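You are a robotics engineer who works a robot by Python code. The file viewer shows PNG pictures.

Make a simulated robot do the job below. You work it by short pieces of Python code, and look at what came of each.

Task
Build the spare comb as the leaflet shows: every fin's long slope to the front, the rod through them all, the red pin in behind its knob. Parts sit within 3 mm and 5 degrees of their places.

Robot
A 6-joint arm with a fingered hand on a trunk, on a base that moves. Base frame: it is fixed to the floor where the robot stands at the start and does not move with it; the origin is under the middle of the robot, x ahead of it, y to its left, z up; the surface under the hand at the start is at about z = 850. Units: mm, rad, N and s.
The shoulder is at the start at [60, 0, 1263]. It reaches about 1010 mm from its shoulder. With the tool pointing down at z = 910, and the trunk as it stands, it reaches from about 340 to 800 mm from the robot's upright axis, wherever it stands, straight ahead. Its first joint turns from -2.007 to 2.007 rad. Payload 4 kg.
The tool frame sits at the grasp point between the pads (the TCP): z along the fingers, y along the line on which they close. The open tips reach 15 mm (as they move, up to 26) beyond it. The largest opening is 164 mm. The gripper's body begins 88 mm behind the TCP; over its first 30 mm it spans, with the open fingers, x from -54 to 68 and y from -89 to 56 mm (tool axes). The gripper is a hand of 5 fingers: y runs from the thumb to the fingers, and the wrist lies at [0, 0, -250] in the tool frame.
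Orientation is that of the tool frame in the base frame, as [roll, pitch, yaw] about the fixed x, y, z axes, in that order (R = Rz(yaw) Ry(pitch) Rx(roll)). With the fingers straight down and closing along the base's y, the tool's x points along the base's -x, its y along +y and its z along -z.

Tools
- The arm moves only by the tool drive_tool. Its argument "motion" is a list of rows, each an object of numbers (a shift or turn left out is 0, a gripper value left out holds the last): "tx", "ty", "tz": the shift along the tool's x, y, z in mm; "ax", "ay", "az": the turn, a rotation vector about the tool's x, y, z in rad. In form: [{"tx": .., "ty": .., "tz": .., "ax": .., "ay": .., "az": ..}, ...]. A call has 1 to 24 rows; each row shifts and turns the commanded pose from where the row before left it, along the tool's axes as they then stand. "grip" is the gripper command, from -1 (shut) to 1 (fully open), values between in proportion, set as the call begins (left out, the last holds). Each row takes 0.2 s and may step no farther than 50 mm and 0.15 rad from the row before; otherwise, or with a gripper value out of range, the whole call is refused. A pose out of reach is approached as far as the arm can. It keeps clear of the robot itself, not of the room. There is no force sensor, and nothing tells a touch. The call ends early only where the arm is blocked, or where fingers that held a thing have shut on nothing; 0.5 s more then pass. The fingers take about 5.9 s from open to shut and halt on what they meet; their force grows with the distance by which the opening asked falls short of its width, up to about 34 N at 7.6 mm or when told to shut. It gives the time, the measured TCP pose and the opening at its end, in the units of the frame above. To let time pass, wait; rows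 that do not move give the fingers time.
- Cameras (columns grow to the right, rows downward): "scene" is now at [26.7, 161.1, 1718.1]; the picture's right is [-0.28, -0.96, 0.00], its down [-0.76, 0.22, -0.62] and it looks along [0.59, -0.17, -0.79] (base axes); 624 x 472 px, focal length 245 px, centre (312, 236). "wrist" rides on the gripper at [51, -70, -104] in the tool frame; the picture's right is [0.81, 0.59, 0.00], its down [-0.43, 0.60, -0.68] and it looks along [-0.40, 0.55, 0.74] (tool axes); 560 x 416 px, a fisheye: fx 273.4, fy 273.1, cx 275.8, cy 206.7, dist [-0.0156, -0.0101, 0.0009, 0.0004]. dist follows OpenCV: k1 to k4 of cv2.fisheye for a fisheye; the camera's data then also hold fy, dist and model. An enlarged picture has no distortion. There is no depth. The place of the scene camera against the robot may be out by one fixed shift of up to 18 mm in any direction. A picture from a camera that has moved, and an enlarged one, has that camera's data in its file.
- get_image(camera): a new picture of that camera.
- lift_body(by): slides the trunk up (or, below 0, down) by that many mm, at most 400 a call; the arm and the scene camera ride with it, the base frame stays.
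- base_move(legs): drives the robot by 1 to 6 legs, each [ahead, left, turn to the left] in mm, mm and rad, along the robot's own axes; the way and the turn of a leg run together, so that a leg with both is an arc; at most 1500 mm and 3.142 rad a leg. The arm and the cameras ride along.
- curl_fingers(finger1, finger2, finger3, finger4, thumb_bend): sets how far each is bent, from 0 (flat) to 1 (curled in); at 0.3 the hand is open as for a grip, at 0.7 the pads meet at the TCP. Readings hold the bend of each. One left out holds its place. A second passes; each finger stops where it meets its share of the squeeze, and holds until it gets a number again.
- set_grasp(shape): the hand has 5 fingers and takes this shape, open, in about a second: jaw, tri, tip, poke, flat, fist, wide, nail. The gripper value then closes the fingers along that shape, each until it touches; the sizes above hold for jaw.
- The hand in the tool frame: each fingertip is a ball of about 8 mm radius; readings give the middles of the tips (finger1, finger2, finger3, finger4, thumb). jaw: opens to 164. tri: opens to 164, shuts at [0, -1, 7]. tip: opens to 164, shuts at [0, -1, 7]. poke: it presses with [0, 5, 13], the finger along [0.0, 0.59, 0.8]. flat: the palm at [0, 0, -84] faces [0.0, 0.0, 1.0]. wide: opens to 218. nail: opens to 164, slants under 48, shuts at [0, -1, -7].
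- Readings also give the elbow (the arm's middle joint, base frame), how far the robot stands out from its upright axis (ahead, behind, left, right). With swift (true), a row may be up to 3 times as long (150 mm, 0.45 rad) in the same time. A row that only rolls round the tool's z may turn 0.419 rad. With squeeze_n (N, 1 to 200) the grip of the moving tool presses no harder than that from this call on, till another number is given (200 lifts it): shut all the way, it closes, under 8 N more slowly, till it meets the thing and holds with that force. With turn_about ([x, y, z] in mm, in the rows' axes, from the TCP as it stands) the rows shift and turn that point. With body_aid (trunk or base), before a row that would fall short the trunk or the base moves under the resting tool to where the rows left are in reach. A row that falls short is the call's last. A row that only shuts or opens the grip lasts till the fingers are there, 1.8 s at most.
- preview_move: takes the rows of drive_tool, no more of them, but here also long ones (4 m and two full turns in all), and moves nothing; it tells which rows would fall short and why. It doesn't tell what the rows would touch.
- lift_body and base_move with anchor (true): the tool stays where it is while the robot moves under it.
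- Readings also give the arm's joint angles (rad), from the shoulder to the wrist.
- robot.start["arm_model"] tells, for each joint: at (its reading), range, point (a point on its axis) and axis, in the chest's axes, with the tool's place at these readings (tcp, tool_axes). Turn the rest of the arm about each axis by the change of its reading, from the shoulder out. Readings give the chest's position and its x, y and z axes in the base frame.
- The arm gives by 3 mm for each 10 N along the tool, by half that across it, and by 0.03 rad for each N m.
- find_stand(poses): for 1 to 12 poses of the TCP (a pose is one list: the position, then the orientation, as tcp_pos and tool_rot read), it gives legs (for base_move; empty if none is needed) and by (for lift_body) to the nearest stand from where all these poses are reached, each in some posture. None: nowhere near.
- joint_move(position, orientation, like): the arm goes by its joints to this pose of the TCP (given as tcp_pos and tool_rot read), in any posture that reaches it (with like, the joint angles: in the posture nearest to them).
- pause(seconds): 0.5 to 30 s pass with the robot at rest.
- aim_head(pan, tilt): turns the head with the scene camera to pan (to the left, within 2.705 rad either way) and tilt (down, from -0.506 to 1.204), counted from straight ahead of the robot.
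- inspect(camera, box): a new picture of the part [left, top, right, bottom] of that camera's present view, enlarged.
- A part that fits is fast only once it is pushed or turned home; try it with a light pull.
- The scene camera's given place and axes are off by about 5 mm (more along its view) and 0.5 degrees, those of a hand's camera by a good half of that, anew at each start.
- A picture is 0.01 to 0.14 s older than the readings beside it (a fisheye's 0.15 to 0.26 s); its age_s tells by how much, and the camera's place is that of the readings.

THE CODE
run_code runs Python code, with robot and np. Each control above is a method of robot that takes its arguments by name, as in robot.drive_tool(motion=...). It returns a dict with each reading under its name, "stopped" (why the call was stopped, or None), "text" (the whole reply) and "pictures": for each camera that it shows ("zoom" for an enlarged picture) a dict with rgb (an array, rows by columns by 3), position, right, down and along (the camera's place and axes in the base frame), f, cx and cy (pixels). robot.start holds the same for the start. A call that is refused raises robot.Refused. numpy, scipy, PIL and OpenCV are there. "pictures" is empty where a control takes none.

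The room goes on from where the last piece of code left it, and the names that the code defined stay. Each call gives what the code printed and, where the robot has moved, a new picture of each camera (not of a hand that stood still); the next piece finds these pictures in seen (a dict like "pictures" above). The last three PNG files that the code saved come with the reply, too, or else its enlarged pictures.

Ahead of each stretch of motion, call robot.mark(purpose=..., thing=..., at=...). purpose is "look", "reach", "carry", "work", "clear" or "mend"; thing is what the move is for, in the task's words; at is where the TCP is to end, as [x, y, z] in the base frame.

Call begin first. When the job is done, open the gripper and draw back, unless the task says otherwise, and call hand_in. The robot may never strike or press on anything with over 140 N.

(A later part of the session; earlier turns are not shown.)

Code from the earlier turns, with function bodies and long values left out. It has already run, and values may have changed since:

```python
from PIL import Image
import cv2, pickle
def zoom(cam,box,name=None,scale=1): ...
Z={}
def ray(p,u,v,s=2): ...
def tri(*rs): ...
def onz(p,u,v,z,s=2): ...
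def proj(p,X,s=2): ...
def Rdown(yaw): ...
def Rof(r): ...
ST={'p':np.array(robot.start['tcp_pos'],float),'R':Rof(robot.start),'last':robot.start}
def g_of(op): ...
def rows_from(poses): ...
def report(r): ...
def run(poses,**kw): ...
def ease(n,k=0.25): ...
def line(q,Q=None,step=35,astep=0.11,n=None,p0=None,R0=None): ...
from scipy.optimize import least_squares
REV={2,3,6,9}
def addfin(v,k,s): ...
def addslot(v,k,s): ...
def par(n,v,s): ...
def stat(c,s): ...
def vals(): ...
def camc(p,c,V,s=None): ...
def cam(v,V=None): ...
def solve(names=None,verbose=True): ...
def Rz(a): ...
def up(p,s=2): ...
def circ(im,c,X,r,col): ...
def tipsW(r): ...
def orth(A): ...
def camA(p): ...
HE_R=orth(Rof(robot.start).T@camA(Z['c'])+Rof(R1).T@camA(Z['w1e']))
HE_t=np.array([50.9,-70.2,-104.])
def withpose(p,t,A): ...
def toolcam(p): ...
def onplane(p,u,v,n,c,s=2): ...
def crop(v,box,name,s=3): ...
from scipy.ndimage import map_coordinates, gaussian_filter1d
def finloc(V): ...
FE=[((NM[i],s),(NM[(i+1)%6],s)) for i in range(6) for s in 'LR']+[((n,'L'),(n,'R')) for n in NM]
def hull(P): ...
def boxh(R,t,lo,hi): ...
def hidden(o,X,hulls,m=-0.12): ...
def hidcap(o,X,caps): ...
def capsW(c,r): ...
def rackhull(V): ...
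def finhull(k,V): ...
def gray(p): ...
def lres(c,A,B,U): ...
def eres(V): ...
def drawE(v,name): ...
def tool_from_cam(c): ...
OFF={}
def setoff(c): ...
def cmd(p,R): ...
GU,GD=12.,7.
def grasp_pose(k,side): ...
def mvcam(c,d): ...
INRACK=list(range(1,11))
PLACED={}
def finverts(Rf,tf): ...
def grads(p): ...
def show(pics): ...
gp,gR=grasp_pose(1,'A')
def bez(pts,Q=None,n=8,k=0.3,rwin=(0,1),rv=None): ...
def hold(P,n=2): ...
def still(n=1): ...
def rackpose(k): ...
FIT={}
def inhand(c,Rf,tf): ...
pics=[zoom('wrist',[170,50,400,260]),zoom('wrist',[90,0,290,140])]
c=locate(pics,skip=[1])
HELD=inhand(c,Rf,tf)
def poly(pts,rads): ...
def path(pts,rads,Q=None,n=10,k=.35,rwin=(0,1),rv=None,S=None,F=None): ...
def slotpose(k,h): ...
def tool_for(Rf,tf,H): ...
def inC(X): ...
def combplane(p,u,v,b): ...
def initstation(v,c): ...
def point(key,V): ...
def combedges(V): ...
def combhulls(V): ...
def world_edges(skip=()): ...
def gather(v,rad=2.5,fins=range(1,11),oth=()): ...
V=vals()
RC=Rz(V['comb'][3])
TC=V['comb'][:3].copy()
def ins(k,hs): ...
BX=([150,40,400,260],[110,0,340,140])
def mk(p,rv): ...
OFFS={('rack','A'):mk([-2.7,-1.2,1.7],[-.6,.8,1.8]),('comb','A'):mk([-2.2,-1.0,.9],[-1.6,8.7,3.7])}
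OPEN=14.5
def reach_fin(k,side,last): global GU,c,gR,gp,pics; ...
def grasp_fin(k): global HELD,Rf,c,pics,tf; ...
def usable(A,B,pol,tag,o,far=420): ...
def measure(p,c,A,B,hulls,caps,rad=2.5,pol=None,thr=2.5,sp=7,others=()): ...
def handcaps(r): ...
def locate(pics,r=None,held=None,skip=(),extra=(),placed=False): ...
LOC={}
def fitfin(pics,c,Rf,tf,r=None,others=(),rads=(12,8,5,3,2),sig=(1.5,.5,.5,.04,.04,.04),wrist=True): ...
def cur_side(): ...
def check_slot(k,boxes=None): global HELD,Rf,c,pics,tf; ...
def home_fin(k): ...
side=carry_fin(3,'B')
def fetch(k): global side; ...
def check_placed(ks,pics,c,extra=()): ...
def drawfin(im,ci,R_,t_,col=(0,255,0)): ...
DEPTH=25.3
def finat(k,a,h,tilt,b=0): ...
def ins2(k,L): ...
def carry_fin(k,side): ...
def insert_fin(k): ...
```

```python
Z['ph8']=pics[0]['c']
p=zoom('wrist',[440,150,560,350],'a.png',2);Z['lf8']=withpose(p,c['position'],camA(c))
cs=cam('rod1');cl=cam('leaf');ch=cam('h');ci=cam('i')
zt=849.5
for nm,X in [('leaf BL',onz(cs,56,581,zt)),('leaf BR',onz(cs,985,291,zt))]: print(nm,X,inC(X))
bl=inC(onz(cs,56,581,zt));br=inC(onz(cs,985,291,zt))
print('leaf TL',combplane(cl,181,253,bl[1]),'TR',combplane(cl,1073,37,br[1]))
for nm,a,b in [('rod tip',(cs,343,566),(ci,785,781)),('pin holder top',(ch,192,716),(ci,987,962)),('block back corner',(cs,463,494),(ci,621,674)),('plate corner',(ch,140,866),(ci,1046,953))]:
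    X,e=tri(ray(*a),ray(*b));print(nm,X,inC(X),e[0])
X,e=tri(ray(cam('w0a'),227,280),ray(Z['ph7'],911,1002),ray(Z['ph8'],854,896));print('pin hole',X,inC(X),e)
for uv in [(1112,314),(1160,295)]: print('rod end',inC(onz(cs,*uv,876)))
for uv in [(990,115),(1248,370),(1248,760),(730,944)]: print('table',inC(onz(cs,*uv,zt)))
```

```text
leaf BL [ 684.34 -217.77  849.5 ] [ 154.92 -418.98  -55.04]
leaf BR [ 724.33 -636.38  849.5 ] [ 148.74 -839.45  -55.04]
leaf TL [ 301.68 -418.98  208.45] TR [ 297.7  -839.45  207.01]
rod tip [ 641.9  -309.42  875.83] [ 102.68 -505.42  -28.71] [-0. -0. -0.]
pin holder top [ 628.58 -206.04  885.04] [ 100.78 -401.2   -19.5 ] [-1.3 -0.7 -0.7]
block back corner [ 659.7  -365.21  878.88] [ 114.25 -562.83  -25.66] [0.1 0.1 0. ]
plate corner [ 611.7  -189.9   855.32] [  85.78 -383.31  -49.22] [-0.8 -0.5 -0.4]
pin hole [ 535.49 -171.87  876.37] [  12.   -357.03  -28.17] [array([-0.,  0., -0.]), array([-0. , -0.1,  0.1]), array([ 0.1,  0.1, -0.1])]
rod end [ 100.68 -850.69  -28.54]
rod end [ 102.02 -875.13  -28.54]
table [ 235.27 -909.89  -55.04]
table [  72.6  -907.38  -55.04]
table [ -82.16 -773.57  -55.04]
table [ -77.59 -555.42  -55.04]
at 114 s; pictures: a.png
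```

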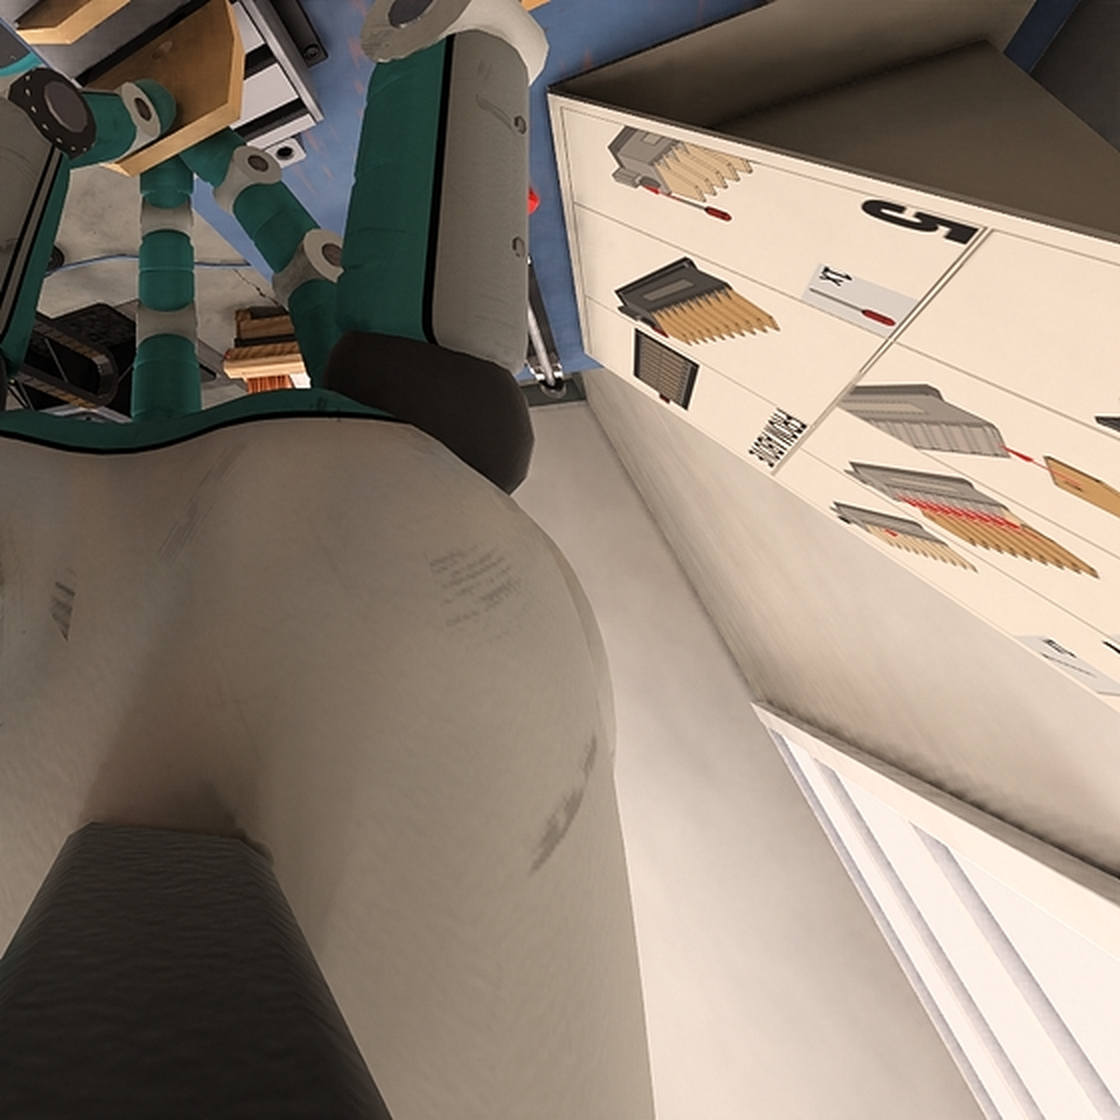

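```python
def reach_fin(k,side,last):
    global gp,gR,GU,pics,c
    GU=6. if k in REV else 11.
    robot.mark(purpose='clear',thing='fin %d'%last,at=(ST['p']+OFF['p']).tolist())
    run(still(1),grip=g_of(OPEN))
    OFF.update(OFFS[('rack',side)])
    gp,gR=grasp_pose(k,side);q,Q=cmd(gp+[0,0,20],gR);p=ST['p'];zt=985
    robot.mark(purpose='reach',thing='fin %d'%k,at=gp.tolist())
    r=run(hold(path([[p[0],p[1],zt],[q[0],q[1],zt],q],[(24,40),(45,28)],Q,n=10,rwin=(.2,.9))))
    pics=[zoom('wrist',[170,50,400,260]),zoom('wrist',[110,0,340,140])]
    c=locate(pics);setoff(c);OFFS[('rack',side)]=dict(OFF);print('to go',RC.T@(gp-tool_from_cam(c)[0]),r['fingertips'])
insert_fin(8);fetch(9)
```

```text
t 115.3 tcp [521.7, -54.9, 956.5] err [-1.72  0.37  0.8 ] rot err mrad [-1.69 -0.37  1.2 ] open 3.5 stopped None
locate: d [2.61 0.84 0.47] [-5.55 10.84  0.7 ] sd [0.07 0.09 0.07] n 550 good 0.98
tool seen [523.5  -54.5  958.34] off [0.08 0.77 2.64] rot off mrad [-7.49 11.4   2.7 ]
fin fit: d [-0.08 -0.17 -0.06] deg [-0.04  0.5  -0.2 ] sd [0.06 0.16 0.16] [0.3  0.07 0.15] n 131 good 0.99
fin foot against slot 8 [ -0.03  -0.03 -10.37] deg [ 0.01  1.14 -0.54] in hand [-11.49  -2.12  64.42]
t 116.6 tcp [520.0, -55.3, 942.7] err [-3.34 -0.19  1.52] rot err mrad [-7.69  1.83 -1.21] open 3.5 stopped None
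locate: d [1.54 0.65 0.43] [-1.1  -1.15  1.31] sd [0.05 0.07 0.06] n 616 good 0.94
tool seen [522.49 -54.22 943.18] off [-0.85  0.89  2.  ] rot off mrad [-8.19  1.07 -0.13]
fin fit: d [-0.19 -0.09  0.12] deg [-0.15  0.02  0.23] sd [0.06 0.2  0.21] [0.31 0.08 0.16] n 114 good 0.98
fin foot against slot 8 [ -0.02  -0.04 -25.63] deg [-0.25  0.09 -0.27] in hand [-11.72  -1.85  64.3 ]
t 117.9 tcp [520.3, -55.6, 943.1] err [-3.04 -0.49  1.92] rot err mrad [-4.5   0.15 -4.22] open 15.3 stopped None
t 120.4 tcp [674.1, -71.1, 954.1] err [-2.95  0.34  0.79] rot err mrad [-3.64  0.02  1.83] open 13.7 stopped None
locate: d [ 1.11  1.67 -0.02] [-3.91  2.13  1.96] sd [0.17 0.15 0.14] n 228 good 0.89
tool seen [676.5  -69.8  954.24] off [-0.55  1.65  0.94] rot off mrad [-7.72  2.36  3.75]
to go [ -0.08   0.46 -18.78] [[113.3, -36.1, -11.0], [9.7, 12.5, 7.4], [-8.4, 12.6, 7.6], [-107.1, -34.3, -6.3], [-0.4, -15.1, 7.6]]
t 121.4 tcp [674.8, -69.7, 934.4] err [-2.12  1.3  -0.13] rot err mrad [ 0.37 -1.79  2.76] open 13.7 stopped None
t 122.7 tcp [674.7, -69.8, 934.4] err [-2.22  1.2  -0.13] rot err mrad [-0.84  0.09  3.75] open 4.6 stopped None
[[104.2, -34.8, -3.5], [6.6, 7.2, 7.2], [-6.0, 6.9, 6.6], [-103.1, -33.4, -2.2], [-0.1, -10.0, 6.0]]
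fin fit: d [ 0.46 -0.12  0.68] deg [ 0.5   0.38 -0.57] sd [0.06 0.1  0.13] [0.11 0.07 0.13] n 130 good 1.0
in hand [ 6.12 -1.47 65.37]
t 128.0 tcp [522.3, -87.1, 1006.2] err [-2.82 -0.    0.58] rot err mrad [1.91 1.96 4.07] open 4.3 stopped None
t 129.0 tcp [522.6, -87.4, 978.4] err [-2.52 -0.3   0.78] rot err mrad [1.91 1.96 3.07] open 4.3 stopped None
locate: d [ 0.25  0.07 -0.28] [ 2.58  1.26 -0.32] sd [0.42 0.43 0.2 ] n 553 good 1.0
tool seen [523.2  -86.29 978.37] off [-1.92  0.81  0.75] rot off mrad [3.53 2.49 2.17]
fin fit: d [-0.22  0.11 -0.03] deg [-0.34 -0.82  0.95] sd [0.05 0.09 0.11] [0.07 0.07 0.08] n 221 good 0.94
fin foot against slot 9 [0.34 1.4  8.64] deg [-0.02  1.79  0.88] in hand [ 5.54 -1.97 65.53]
[0.187, 0.564, 0.0, 1.976, 0.0, 0.653, -1.874]
at 129 s; pictures: scene, wrist, home8.png, a.png
```

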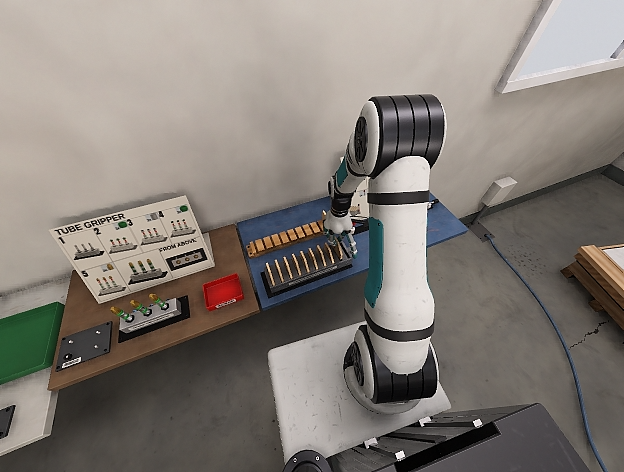

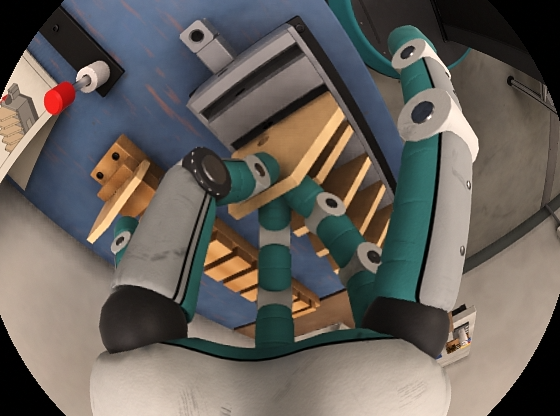

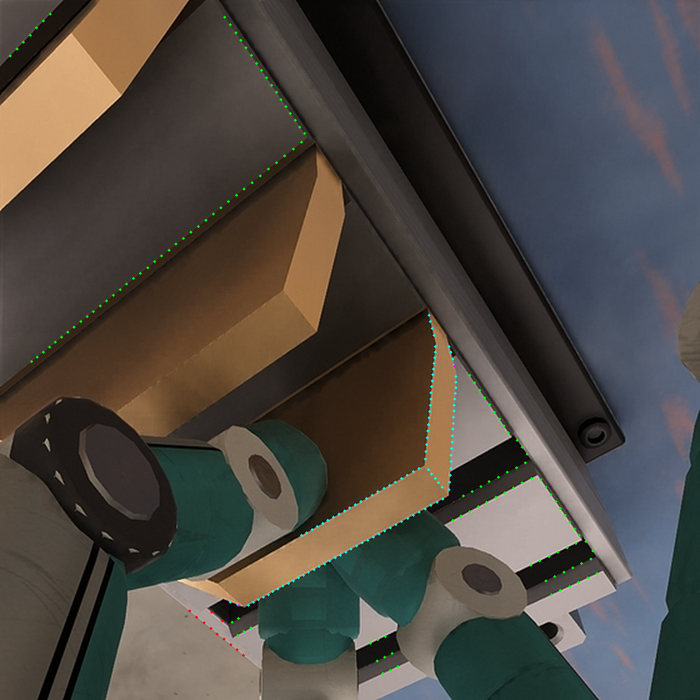

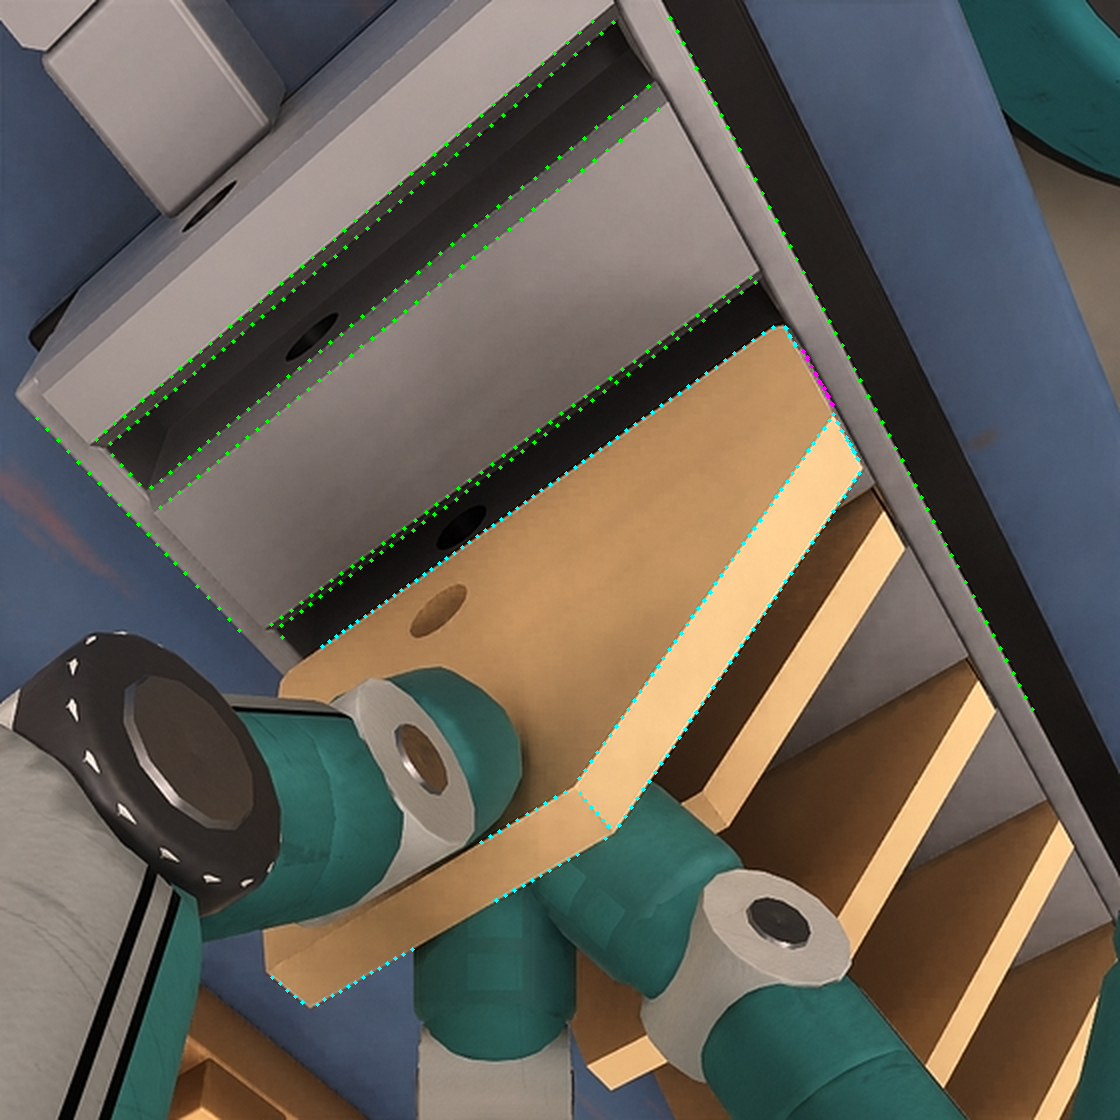

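```python
pp=[zoom('wrist',[190,50,380,240]),zoom('wrist',[170,10,290,130]),zoom('wrist',[30,15,140,125]),zoom('wrist',[80,130,180,250])]
c=locate(pp,held=HELD);Z['end9']=pp[1]['c'];Z['pin9']=pp[2]['c'];print(tool_from_cam(c)[0])
insert_fin(9)
reach_fin(10,side,9)
Image.fromarray(up(Z['end9'])).save('a.png');Image.fromarray(up(Z['pin9'])).save('b.png');Image.fromarray(pics[0]['im']).save('c.png')
```

```text
locate: d [ 0.04 -0.3  -0.45] [ 4.68  0.3  -0.77] sd [0.08 0.17 0.1 ] n 778 good 1.0
[523.13 -86.45 978.4 ]
t 130.7 tcp [520.0, -88.0, 958.1] err [-3.03  0.88  0.87] rot err mrad [-1.21  9.91  0.4 ] open 4.3 stopped None
locate: d [ 1.75 -0.23  1.44] [0.21 1.34 1.25] sd [0.46 0.42 0.24] n 434 good 1.0
tool seen [522.15 -89.21 960.11] off [-0.88 -0.34  2.89] rot off mrad [-1.2   9.66  2.44]
fin fit: d [-0.02 -0.01 -0.01] deg [1.04 0.35 0.03] sd [0.04 0.08 0.1 ] [0.2  0.07 0.13] n 157 good 1.0
fin foot against slot 9 [ 0.25 -0.45 -9.76] deg [0.85 0.67 0.05] in hand [ 5.81 -0.91 65.51]
t 132.0 tcp [520.9, -89.7, 944.5] err [-2.01 -0.96  1.9 ] rot err mrad [ 3.31 -0.4   3.39] open 4.3 stopped None
locate: d [-0.04  0.74 -0.99] [ 0.62 -0.57  0.19] sd [0.36 0.42 0.23] n 423 good 1.0
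tool seen [521.21 -88.21 944.29] off [-1.69  0.53  1.68] rot off mrad [ 2.62 -1.28  3.39]
fin fit: d [0.04 0.05 0.04] deg [-0.14  0.28 -0.05] sd [0.04 0.08 0.1 ] [0.2  0.08 0.13] n 144 good 1.0
fin foot against slot 9 [  0.18  -0.45 -25.6 ] deg [-0.18  0.09  0.02] in hand [ 6.07 -0.96 65.42]
t 133.5 tcp [521.1, -88.6, 943.9] err [-1.81  0.14  1.3 ] rot err mrad [ 3.31 -0.4   3.39] open 14.8 stopped None
t 136.2 tcp [696.8, -98.7, 953.8] err [-2.82  2.03 -0.51] rot err mrad [-2.64  5.84  3.92] open 15.3 stopped None
locate: d [-1.12 -1.8   0.51] [ 7.34 -5.99 -0.58] sd [0.43 0.35 0.23] n 139 good 1.0
tool seen [ 697.16 -100.16  955.45] off [-2.46  0.57  1.13] rot off mrad [ 5.54 -1.07  3.16]
to go [  0.03  -0.52 -19.98] [[113.3, -37.4, -11.2], [9.6, 11.9, 6.2], [-9.6, 12.1, 6.2], [-112.6, -36.3, -11.0], [0.4, -14.6, 5.5]]
at 136 s; pictures: scene, wrist, a.png, b.png, c.png
```

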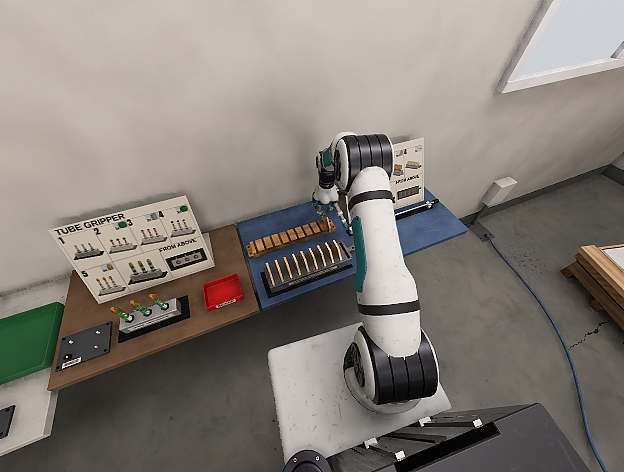

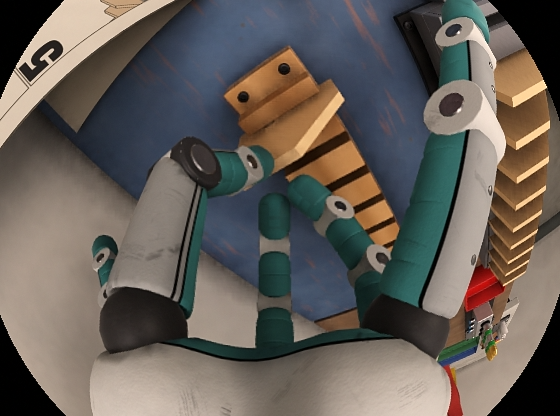

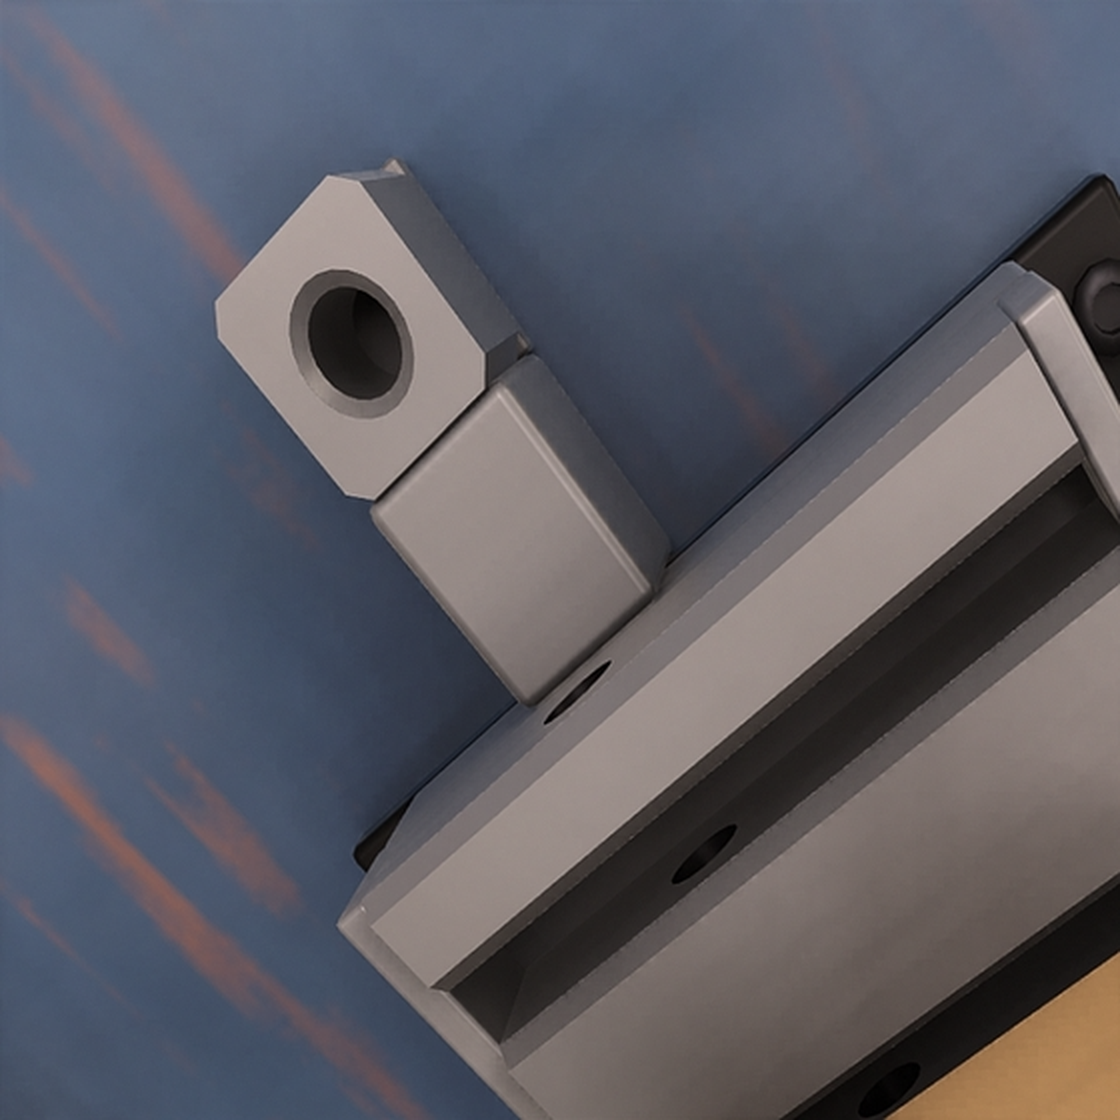

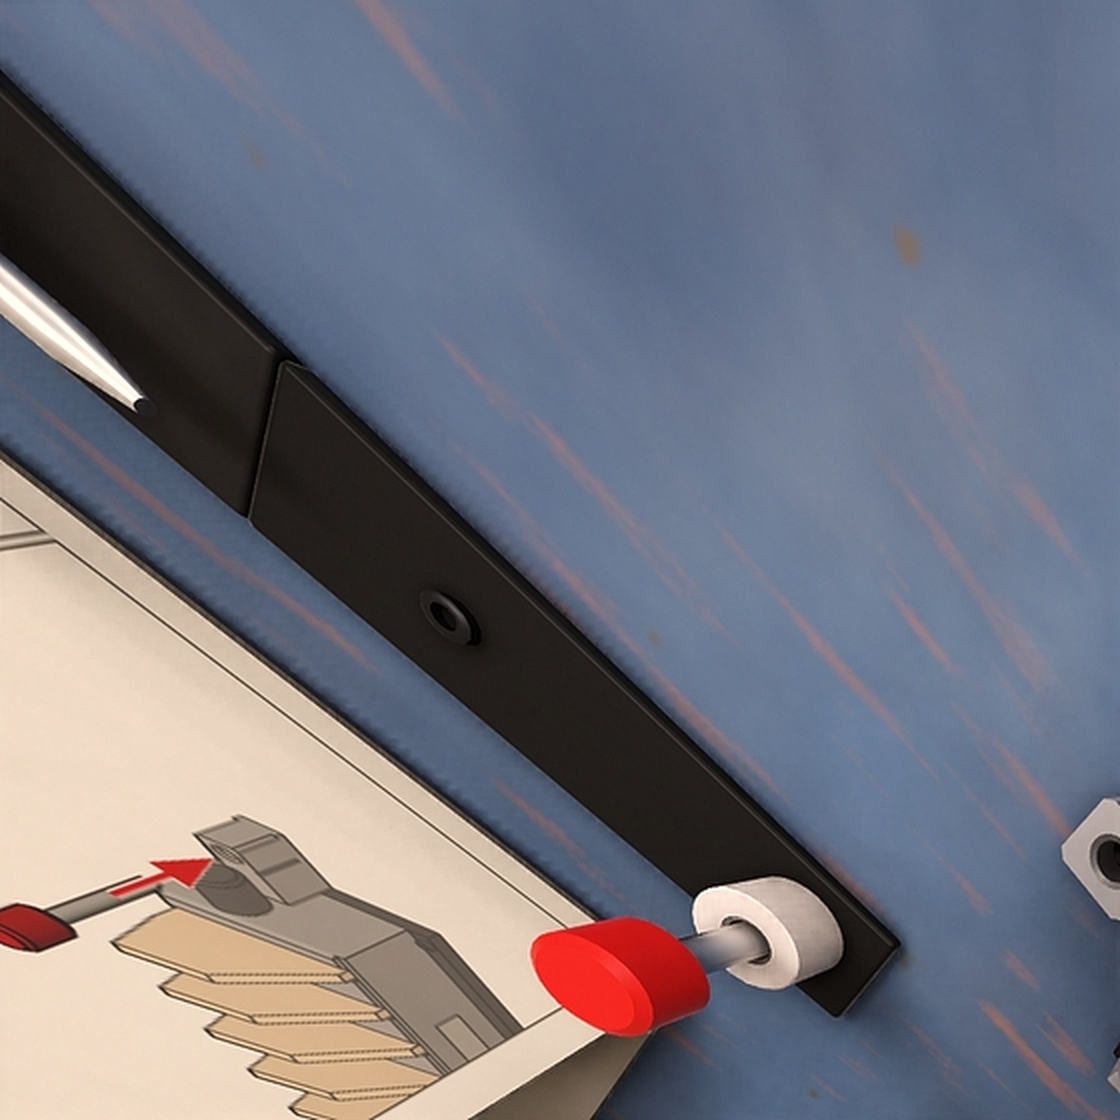

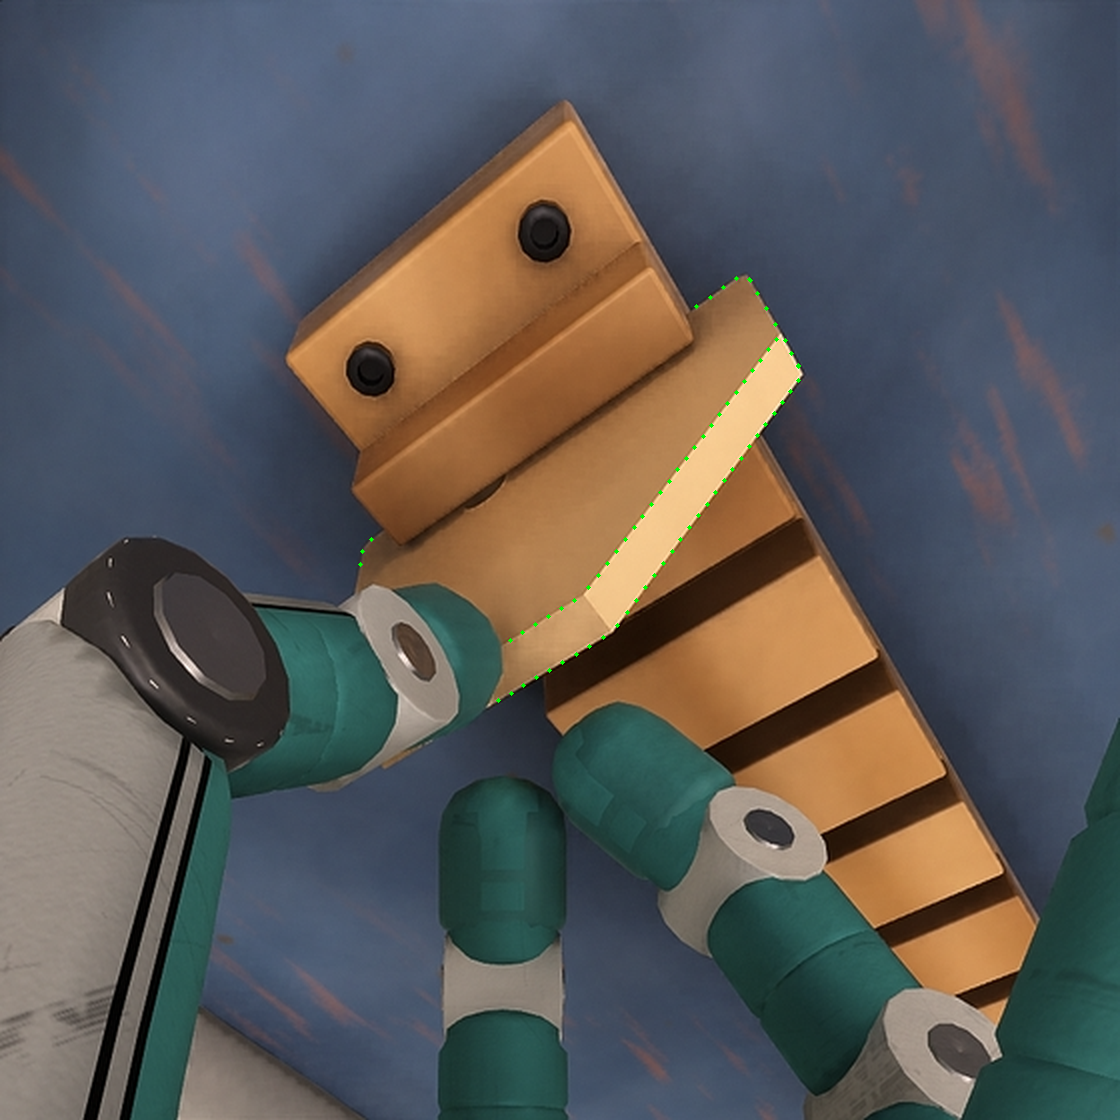

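```python
o9=[(329,175),(361,180),(485,351),(485,388),(375,499),(346,495),(217,337),(216,302),(371,925),(1026,346),(351,343),(577,692)]
o0=[(213,171),(234,173),(320,271),(322,292),(241,383),(222,382),(137,285),(135,263),(259,695),(698,248),(227,280),(396,510)]
for a,b in zip(o9,o0):
    X,e=tri(ray(Z['end9'],*a),ray(cam('w0a'),*b));print(inC(X),e[0],inC(onz(Z['end9'],*a,TC[2]-28.1)),inC(onz(Z['end9'],*a,TC[2])))
for nm,rs in [('pin top',[(Z['pin9'],590,983),(cam('h'),221,583)]),('holder',[(Z['pin9'],747,938),(cam('i'),987,962)]),('rod tip',[(Z['pin9'],144,407),(cam('i'),785,781)])]:
    X,e=tri(*[ray(*x) for x in rs]);print(nm,inC(X),e[0])
def frC(x): return TC+RC@np.array(x,float)
XE=[]
hb=-357.05
for A,B,pol in [((12-8,hb-11,-28.1),(12+8,hb-11,-28.1),(0,1,0)),((1,hb-8,-28.1),(1,hb+8,-28.1),(1,0,0)),((23,hb-8,-28.1),(23,hb+8,-28.1),(-1,0,0))]:
    XE.append((frC(A),frC(B),RC@np.array(pol,float),'x'))
grasp_fin(10)
assert FIT['good']>.85 and abs(HELD[1][2]-65)<2
side=carry_fin(10,side);show(pics[:2])
```

```text
[   3.98 -366.84  -28.83] [-0.1  0.  -0. ] [   3.91 -366.77  -28.1 ] [  -1.53 -363.58    0.  ]
[   1.78 -364.8   -27.98] [ 0. -0.  0.] [   1.78 -364.81  -28.1 ] [  -3.37 -361.89    0.  ]
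[   2.09 -349.02  -29.81] [-0.  0. -0.] [   1.8  -348.98  -28.1 ] [  -3.35 -348.21    0.  ]
[   4.57 -346.89  -32.52] [-0.3  0.  -0. ] [   3.97 -346.87  -28.1 ] [  -1.48 -346.39    0.  ]
[  20.86 -346.92  -31.06] [0.1 0.  0. ] [  19.91 -346.88  -28.1 ] [  12.29 -346.39    0.  ]
[  22.65 -348.91  -30.16] [0. 0. 0.] [  22.03 -348.86  -28.1 ] [  14.13 -348.1     0.  ]
[  21.95 -365.01  -28.28] [-0.2 -0.  -0. ] [  22.07 -364.98  -28.1 ] [  14.17 -362.04    0.  ]
[  20.18 -366.9   -29.1 ] [-0. -0. -0.] [  19.95 -366.79  -28.1 ] [  12.33 -363.6     0.  ]
[  40.26 -321.32    2.15] [0. 0. 0.] [  53.31 -317.59  -28.1 ] [  41.16 -321.08    0.  ]
[ -41.29 -320.98   -1.33] [-0.1  0.1  0. ] [ -41.99 -317.83  -28.1 ] [ -41.2  -321.29    0.  ]
[  11.91 -357.06  -27.82] [0. 0. 0.] [  11.93 -357.08  -28.1 ] [   5.4  -355.21    0.  ]
[  11.51 -323.28  -10.96] [0.1 0.  0. ] [  15.74 -321.47  -28.1 ] [   8.7  -324.43    0.  ]
pin top [ 107.1  -404.86   20.95] [ 0.1 -0.1  0.1]
holder [  99.96 -401.65  -20.78] [-0.2 -0.2 -0.1]
rod tip [ 104.37 -506.58  -31.87] [-0.1 -0.  -0. ]
t 137.1 tcp [698.9, -100.9, 936.8] err [-0.81  0.34  2.47] rot err mrad [1.11 6.49 1.75] open 15.3 stopped None
t 138.6 tcp [698.7, -101.0, 936.7] err [-1.01  0.24  2.37] rot err mrad [1.11 6.49 1.75] open 5.0 stopped None
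[[102.7, -33.1, -2.1], [5.8, 8.3, 7.3], [-5.5, 8.2, 6.6], [-102.3, -32.9, -2.1], [0.0, -10.1, 5.9]]
fin fit: d [ 1.2   0.47 -0.01] deg [ 0.01 -0.93  0.47] sd [0.05 0.1  0.13] [0.11 0.09 0.14] n 133 good 1.0
in hand [ 8.82 -1.04 66.16]
t 141.9 tcp [531.0, -122.3, 978.9] err [-1.13 -0.2   0.66] rot err mrad [0.34 6.19 1.14] open 4.8 stopped None
locate: d [-0.07  0.62 -0.11] [ 0.89 -0.14  0.09] sd [0.47 0.57 0.27] n 166 good 1.0
tool seen [ 530.8  -121.89  978.91] off [-1.33  0.21  0.67] rot off mrad [1.91 5.03 1.62]
fin fit: d [ 0.18  0.39 -0.12] deg [-0.64 -0.3  -0.7 ] sd [0.04 0.07 0.1 ] [0.06 0.07 0.08] n 208 good 1.0
fin foot against slot 10 [-0.01 -0.88  8.79] deg [-0.72  2.73 -0.75] in hand [ 8.36 -1.17 66.3 ]
[0.244, 0.595, 0.0, 1.915, -0.035, 0.695, -1.888]
at 142 s; pictures: scene, wrist, a.png, b.png
```

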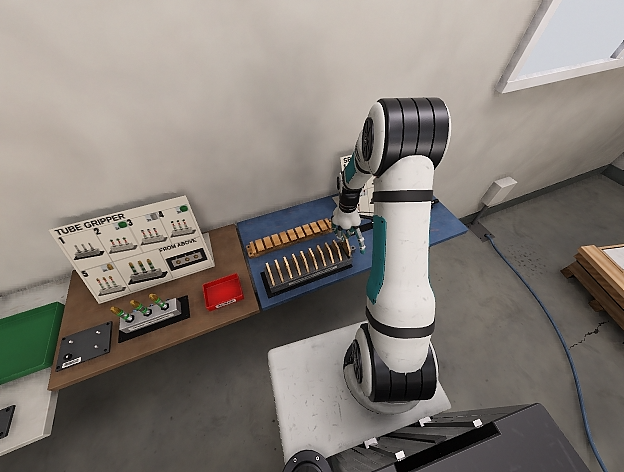

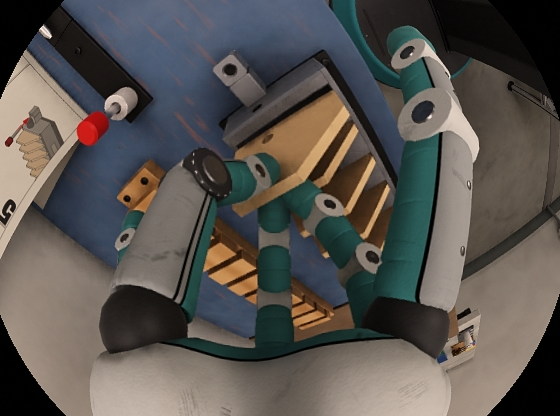

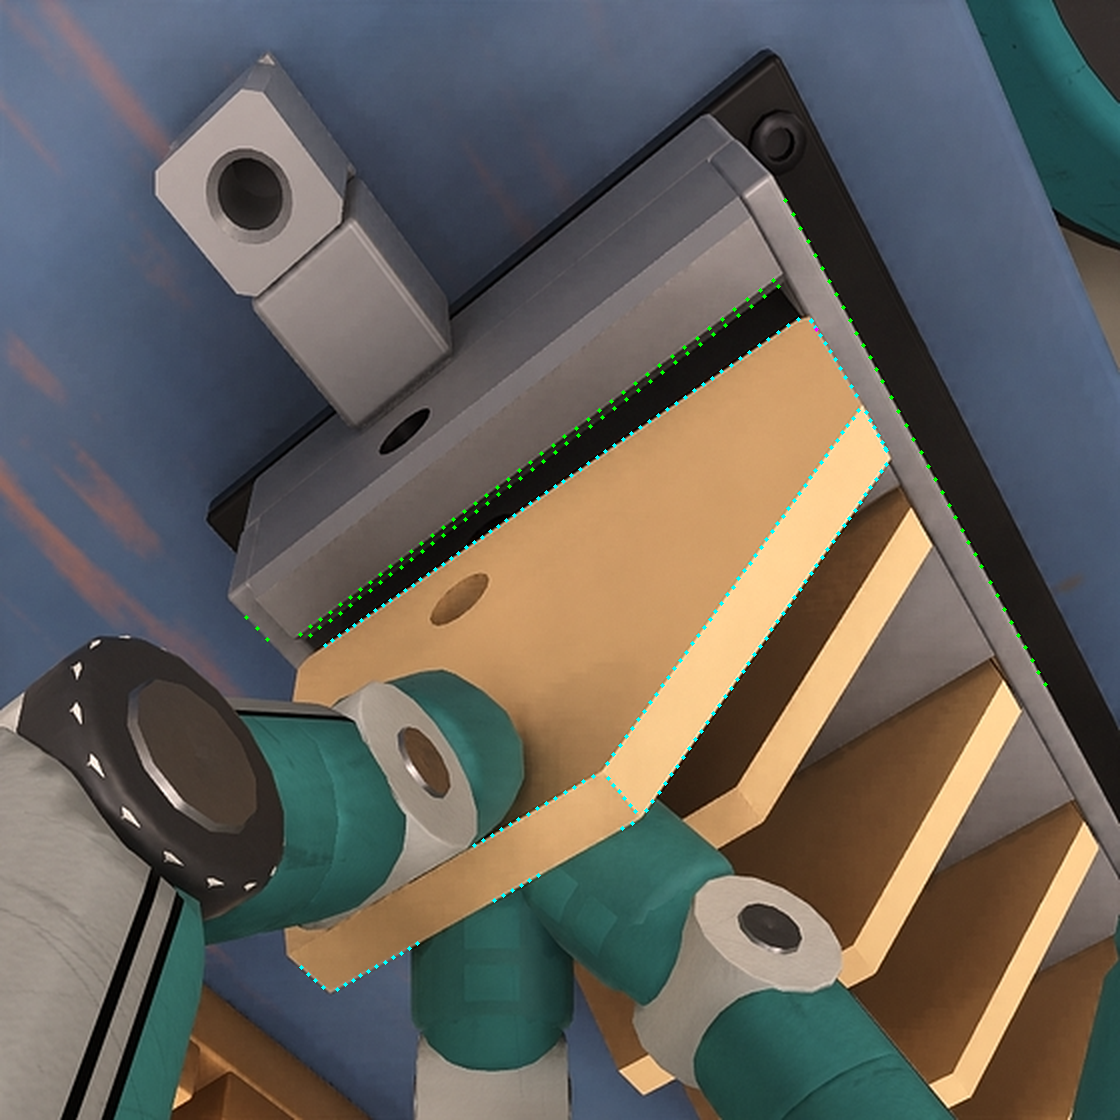

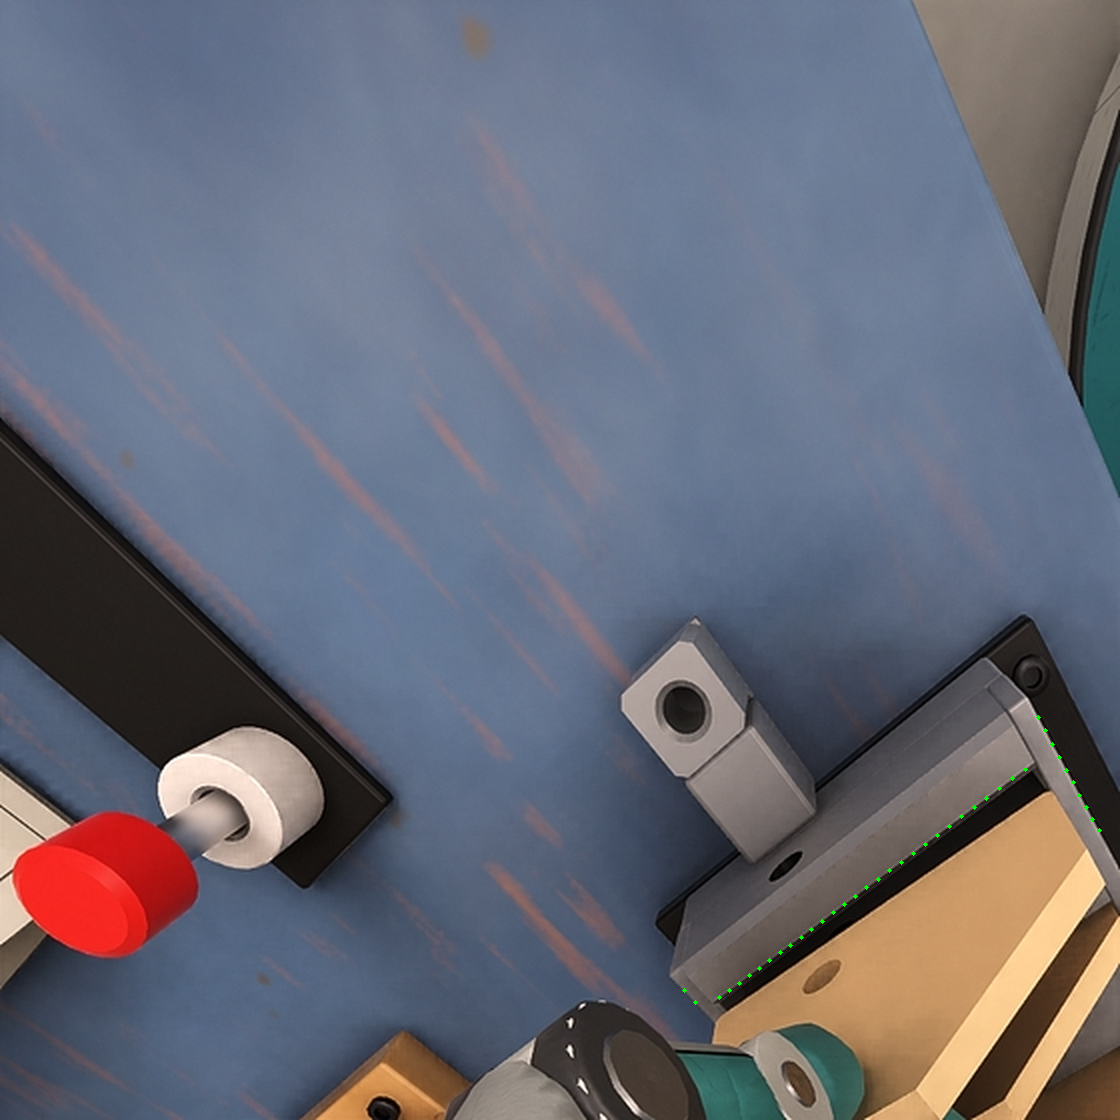

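```python
import inspect as _i
XE=[];ha,hb,hz=11.95,-356.95,-28.2
for A,B,pol in [((ha-7.5,hb-10.05,hz),(ha+7.5,hb-10.05,hz),(0,1,0)),((ha-10.1,hb-7.5,hz),(ha-10.1,hb+7.5,hz),(1,0,0)),((ha+10.1,hb-7.5,hz),(ha+10.1,hb+7.5,hz),(-1,0,0)),((-41,-321.15,0),(41,-321.15,0),(0,1,0))]:
    XE.append((frC(A),frC(B),RC@np.array(pol,float),'x'))
def usable(A,B,pol,tag,o,far=520):
    d=o-(A+B)/2
    if np.linalg.norm(d)>far: return False
    if pol is None or tag=='x': return True
    s=(d@pol)/d[2]
    return {'end':s<-.04,'top':not(.42<s<.95),'low':s<.42,'rail':s>.05 or s<-.2,'out':s>-.01}[tag]
_we=world_edges
def world_edges(skip=()):
    E=_we(skip)+XE
    for k in PLACED:
        Vt=finverts(*PLACED[k])
        for e0,e1 in FE:
            if e0[0]==e1[0]=='T0' or 'B' in e0[0]+e1[0]: continue
            E.append((Vt[e0],Vt[e1],None,('p',k)))
    return E
def locate(pics,r=None,held=None,skip=(),extra=(),span=4):
    r=r or ST['last'];p0=pics[0]
    Rt=Rof(r);c0=withpose(p0,(p0['position']+np.array(r['tcp_pos'])+Rt@HE_t)/2,orth(camA(p0)+Rt@HE_R))
    E=world_edges(skip);CH=combhulls(V);FH={('p',k):hull(list(finverts(*PLACED[k]).values())) for k in PLACED}
    def ctx(c):
        t,Rt=tool_from_cam(c)
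        return capsW(c,r),list(extra)+([hull(list(finverts(Rt@held[0],t+Rt@held[1]).values()))] if held is not None else [])
    def occ(tag,oth): return ([FH[tag]],[FH[j] for j in FH if j!=tag and abs(j[1]-tag[1])<4]+oth) if tag in FH else ([] if tag=='x' else CH,oth+list(FH.values()))
    caps,oth=ctx(c0);o=c0['position'];E=[e for e in E if usable(*e,o)];S=[]
    for p in pics:
        c=withpose(p,o,camA(c0));Xs=[];Ns=[];Ab=[]
        for A,B,pol,tag in E:
            if min((A-o)@c['along'],(B-o)@c['along'])<10: continue
            n=max(4,int(np.linalg.norm(B-A)/5));X=A+(B-A)*((np.arange(n)+.5)/n)[:,None];U=proj(c,X,1)
            ok=(U>15).all(1)&(U<np.array(p['rgb'].shape[1::-1])-15).all(1)
            if not ok.any(): continue
            X=X[ok];h,ot=occ(tag,oth);X=X[~hidden(o,X,h)&~hidden(o,X,ot,2)&~hidcap(o,X,caps)]
            if not len(X): continue
            T=proj(c,B,1)-proj(c,A,1);N=np.array([-T[1],T[0]])/np.linalg.norm(T)
            if pol is not None: N=N*np.sign((proj(c,X[0]+pol,1)-proj(c,X[0],1))@N)
            Xs.append(X);Ns+=[N]*len(X);Ab+=[pol is None]*len(X)
        if Xs: S.append((p,c,np.concatenate(Xs),np.array(Ns),np.array(Ab)))
    gr=np.array([[a,b,z] for a in np.arange(-span,span+.1,.33) for b in np.arange(-span,span+.1,.33) for z in np.arange(-3,3.1,1.)]);sc=np.zeros(len(gr))
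    for p,c,X,N,Ab in S:
        gx,gy=grads(p);U=proj(c,X[None]-gr[:,None],1)-.5
        g=map_coordinates(gx,[U[...,1],U[...,0]],order=1)*N[:,0]+map_coordinates(gy,[U[...,1],U[...,0]],order=1)*N[:,1]
        sc+=np.sqrt(np.clip(np.where(Ab,np.abs(g),g),0,30)).sum(1)
    d=np.r_[gr[np.argmax(sc)],0,0,0]
    for rad in (3,2.5,1.75):
        c=mvcam(c0,d);caps,oth=ctx(c);M=[]
        for i,p in enumerate(pics):
            ci=withpose(p,c['position'],camA(c))
            for A,B,pol,tag in E:
                h,ot=occ(tag,oth);U=measure(p,ci,A,B,h,caps,rad,pol,thr=7 if pol is None else 4,others=ot)
                if len(U): M.append((i,A,B,U,1.5 if tag in FH else .6))
        def f(d):
            c=mvcam(c0,d);A_=camA(c);C=[withpose(p,c['position'],A_) for p in pics]
            return np.concatenate([lres(C[i],A,B,U)/(w*max(1,np.sqrt(len(U)/3))) for i,A,B,U,w in M]+[d/np.array([1.2,1.2,1.2,.003,.003,.003])])
        s=least_squares(f,d,x_scale=[1,1,1,.005,.005,.005],loss='cauchy',f_scale=1);d=s.x
    c=mvcam(c0,d);sd=np.sqrt(np.diag(np.linalg.inv(s.jac.T@s.jac)))
    ee=np.concatenate([lres(withpose(pics[i],c['position'],camA(c)),A,B,U) for i,A,B,U,w in M])
    print('locate: d',d[:3],d[3:]*1000,'sd',sd[:3],'n',len(ee),'good',np.mean(abs(ee)<1.5).round(2));LOC.update(n=len(ee),good=np.mean(abs(ee)<1.5),d=d)
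    for i,p in enumerate(pics):
        ci=withpose(p,c['position'],camA(c));p['c']=ci
        if 'im' not in p: p['im']=up(p)
        for j,A,B,U,w in M:
            if j==i:
                for u,e in zip(U,lres(ci,A,B,U)): cv2.circle(p['im'],(int(u[0]),int(u[1])),2,(0,255,0) if abs(e)<1.5 else (255,0,0),-1)
    return c
for k in PLACED: PLACED[k]=slotpose(k,-25.5)
DEPTH=25.5
e,a=check_slot(10);Z['end10']=pics[0]['c'];Image.fromarray(pics[0]['im']).save('a.png')
p=zoom('wrist',[60,65,165,170],'b.png',2);Z['pin10']=withpose(p,c['position'],camA(c))
p=zoom('wrist',[20,0,110,80]);Z['tip10']=withpose(p,c['position'],camA(c))
assert LOC['good']>.7 and np.abs(e-[0,-.9,8.8]).max()<.7
insert_fin(10)
```

```text
locate: d [-0.17 -0.77  0.03] [ 7.39  0.25 -1.78] sd [0.46 0.48 0.15] n 339 good 0.94
tool seen [ 530.81 -122.66  979.53] off [-1.32 -0.56  1.29] rot off mrad [ 8.41  5.41 -0.24]
fin fit: d [ 0.    0.01 -0.01] deg [-0.    0.    0.01] sd [0.04 0.07 0.1 ] [0.06 0.07 0.07] n 207 good 1.0
fin foot against slot 10 [-0.07 -1.19  9.38] deg [-0.35  2.72 -0.84] in hand [ 8.36 -1.17 66.31]
t 144.0 tcp [527.9, -121.0, 959.5] err [-1.18  0.48  2.11] rot err mrad [ 0.58  3.48 -0.2 ] open 4.9 stopped None
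locate: d [ 0.56 -2.46 -0.71] [10.5   1.21 -0.05] sd [0.47 0.37 0.16] n 236 good 0.97
tool seen [ 528.01 -122.7   959.21] off [-1.08 -1.22  1.82] rot off mrad [11.82  4.32  0.35]
fin fit: d [0.   0.08 0.09] deg [-0.3   0.21 -0.08] sd [0.04 0.08 0.1 ] [0.19 0.08 0.12] n 140 good 1.0
fin foot against slot 10 [  0.14  -0.66 -11.35] deg [-0.09  0.15 -0.05] in hand [ 8.59 -1.35 66.18]
t 145.5 tcp [526.1, -121.8, 945.1] err [-2.85 -0.18  2.4 ] rot err mrad [1.57 4.77 2.29] open 4.0 stopped None
locate: d [ 1.21 -2.3  -0.84] [12.3   1.18 -2.3 ] sd [0.48 0.51 0.16] n 139 good 0.91
tool seen [ 527.57 -122.43  945.73] off [-1.38 -0.81  3.03] rot off mrad [14.67  6.31 -0.54]
fin fit: d [0.04 0.13 0.  ] deg [-0.44  0.09 -0.04] sd [0.04 0.08 0.1 ] [0.19 0.08 0.12] n 136 good 1.0
fin foot against slot 10 [ -0.19  -0.13 -24.83] deg [-0.07  0.15 -0.06] in hand [ 8.68 -1.65 66.14]
at 146 s; pictures: scene, wrist, a.png, b.png, home10.png
```

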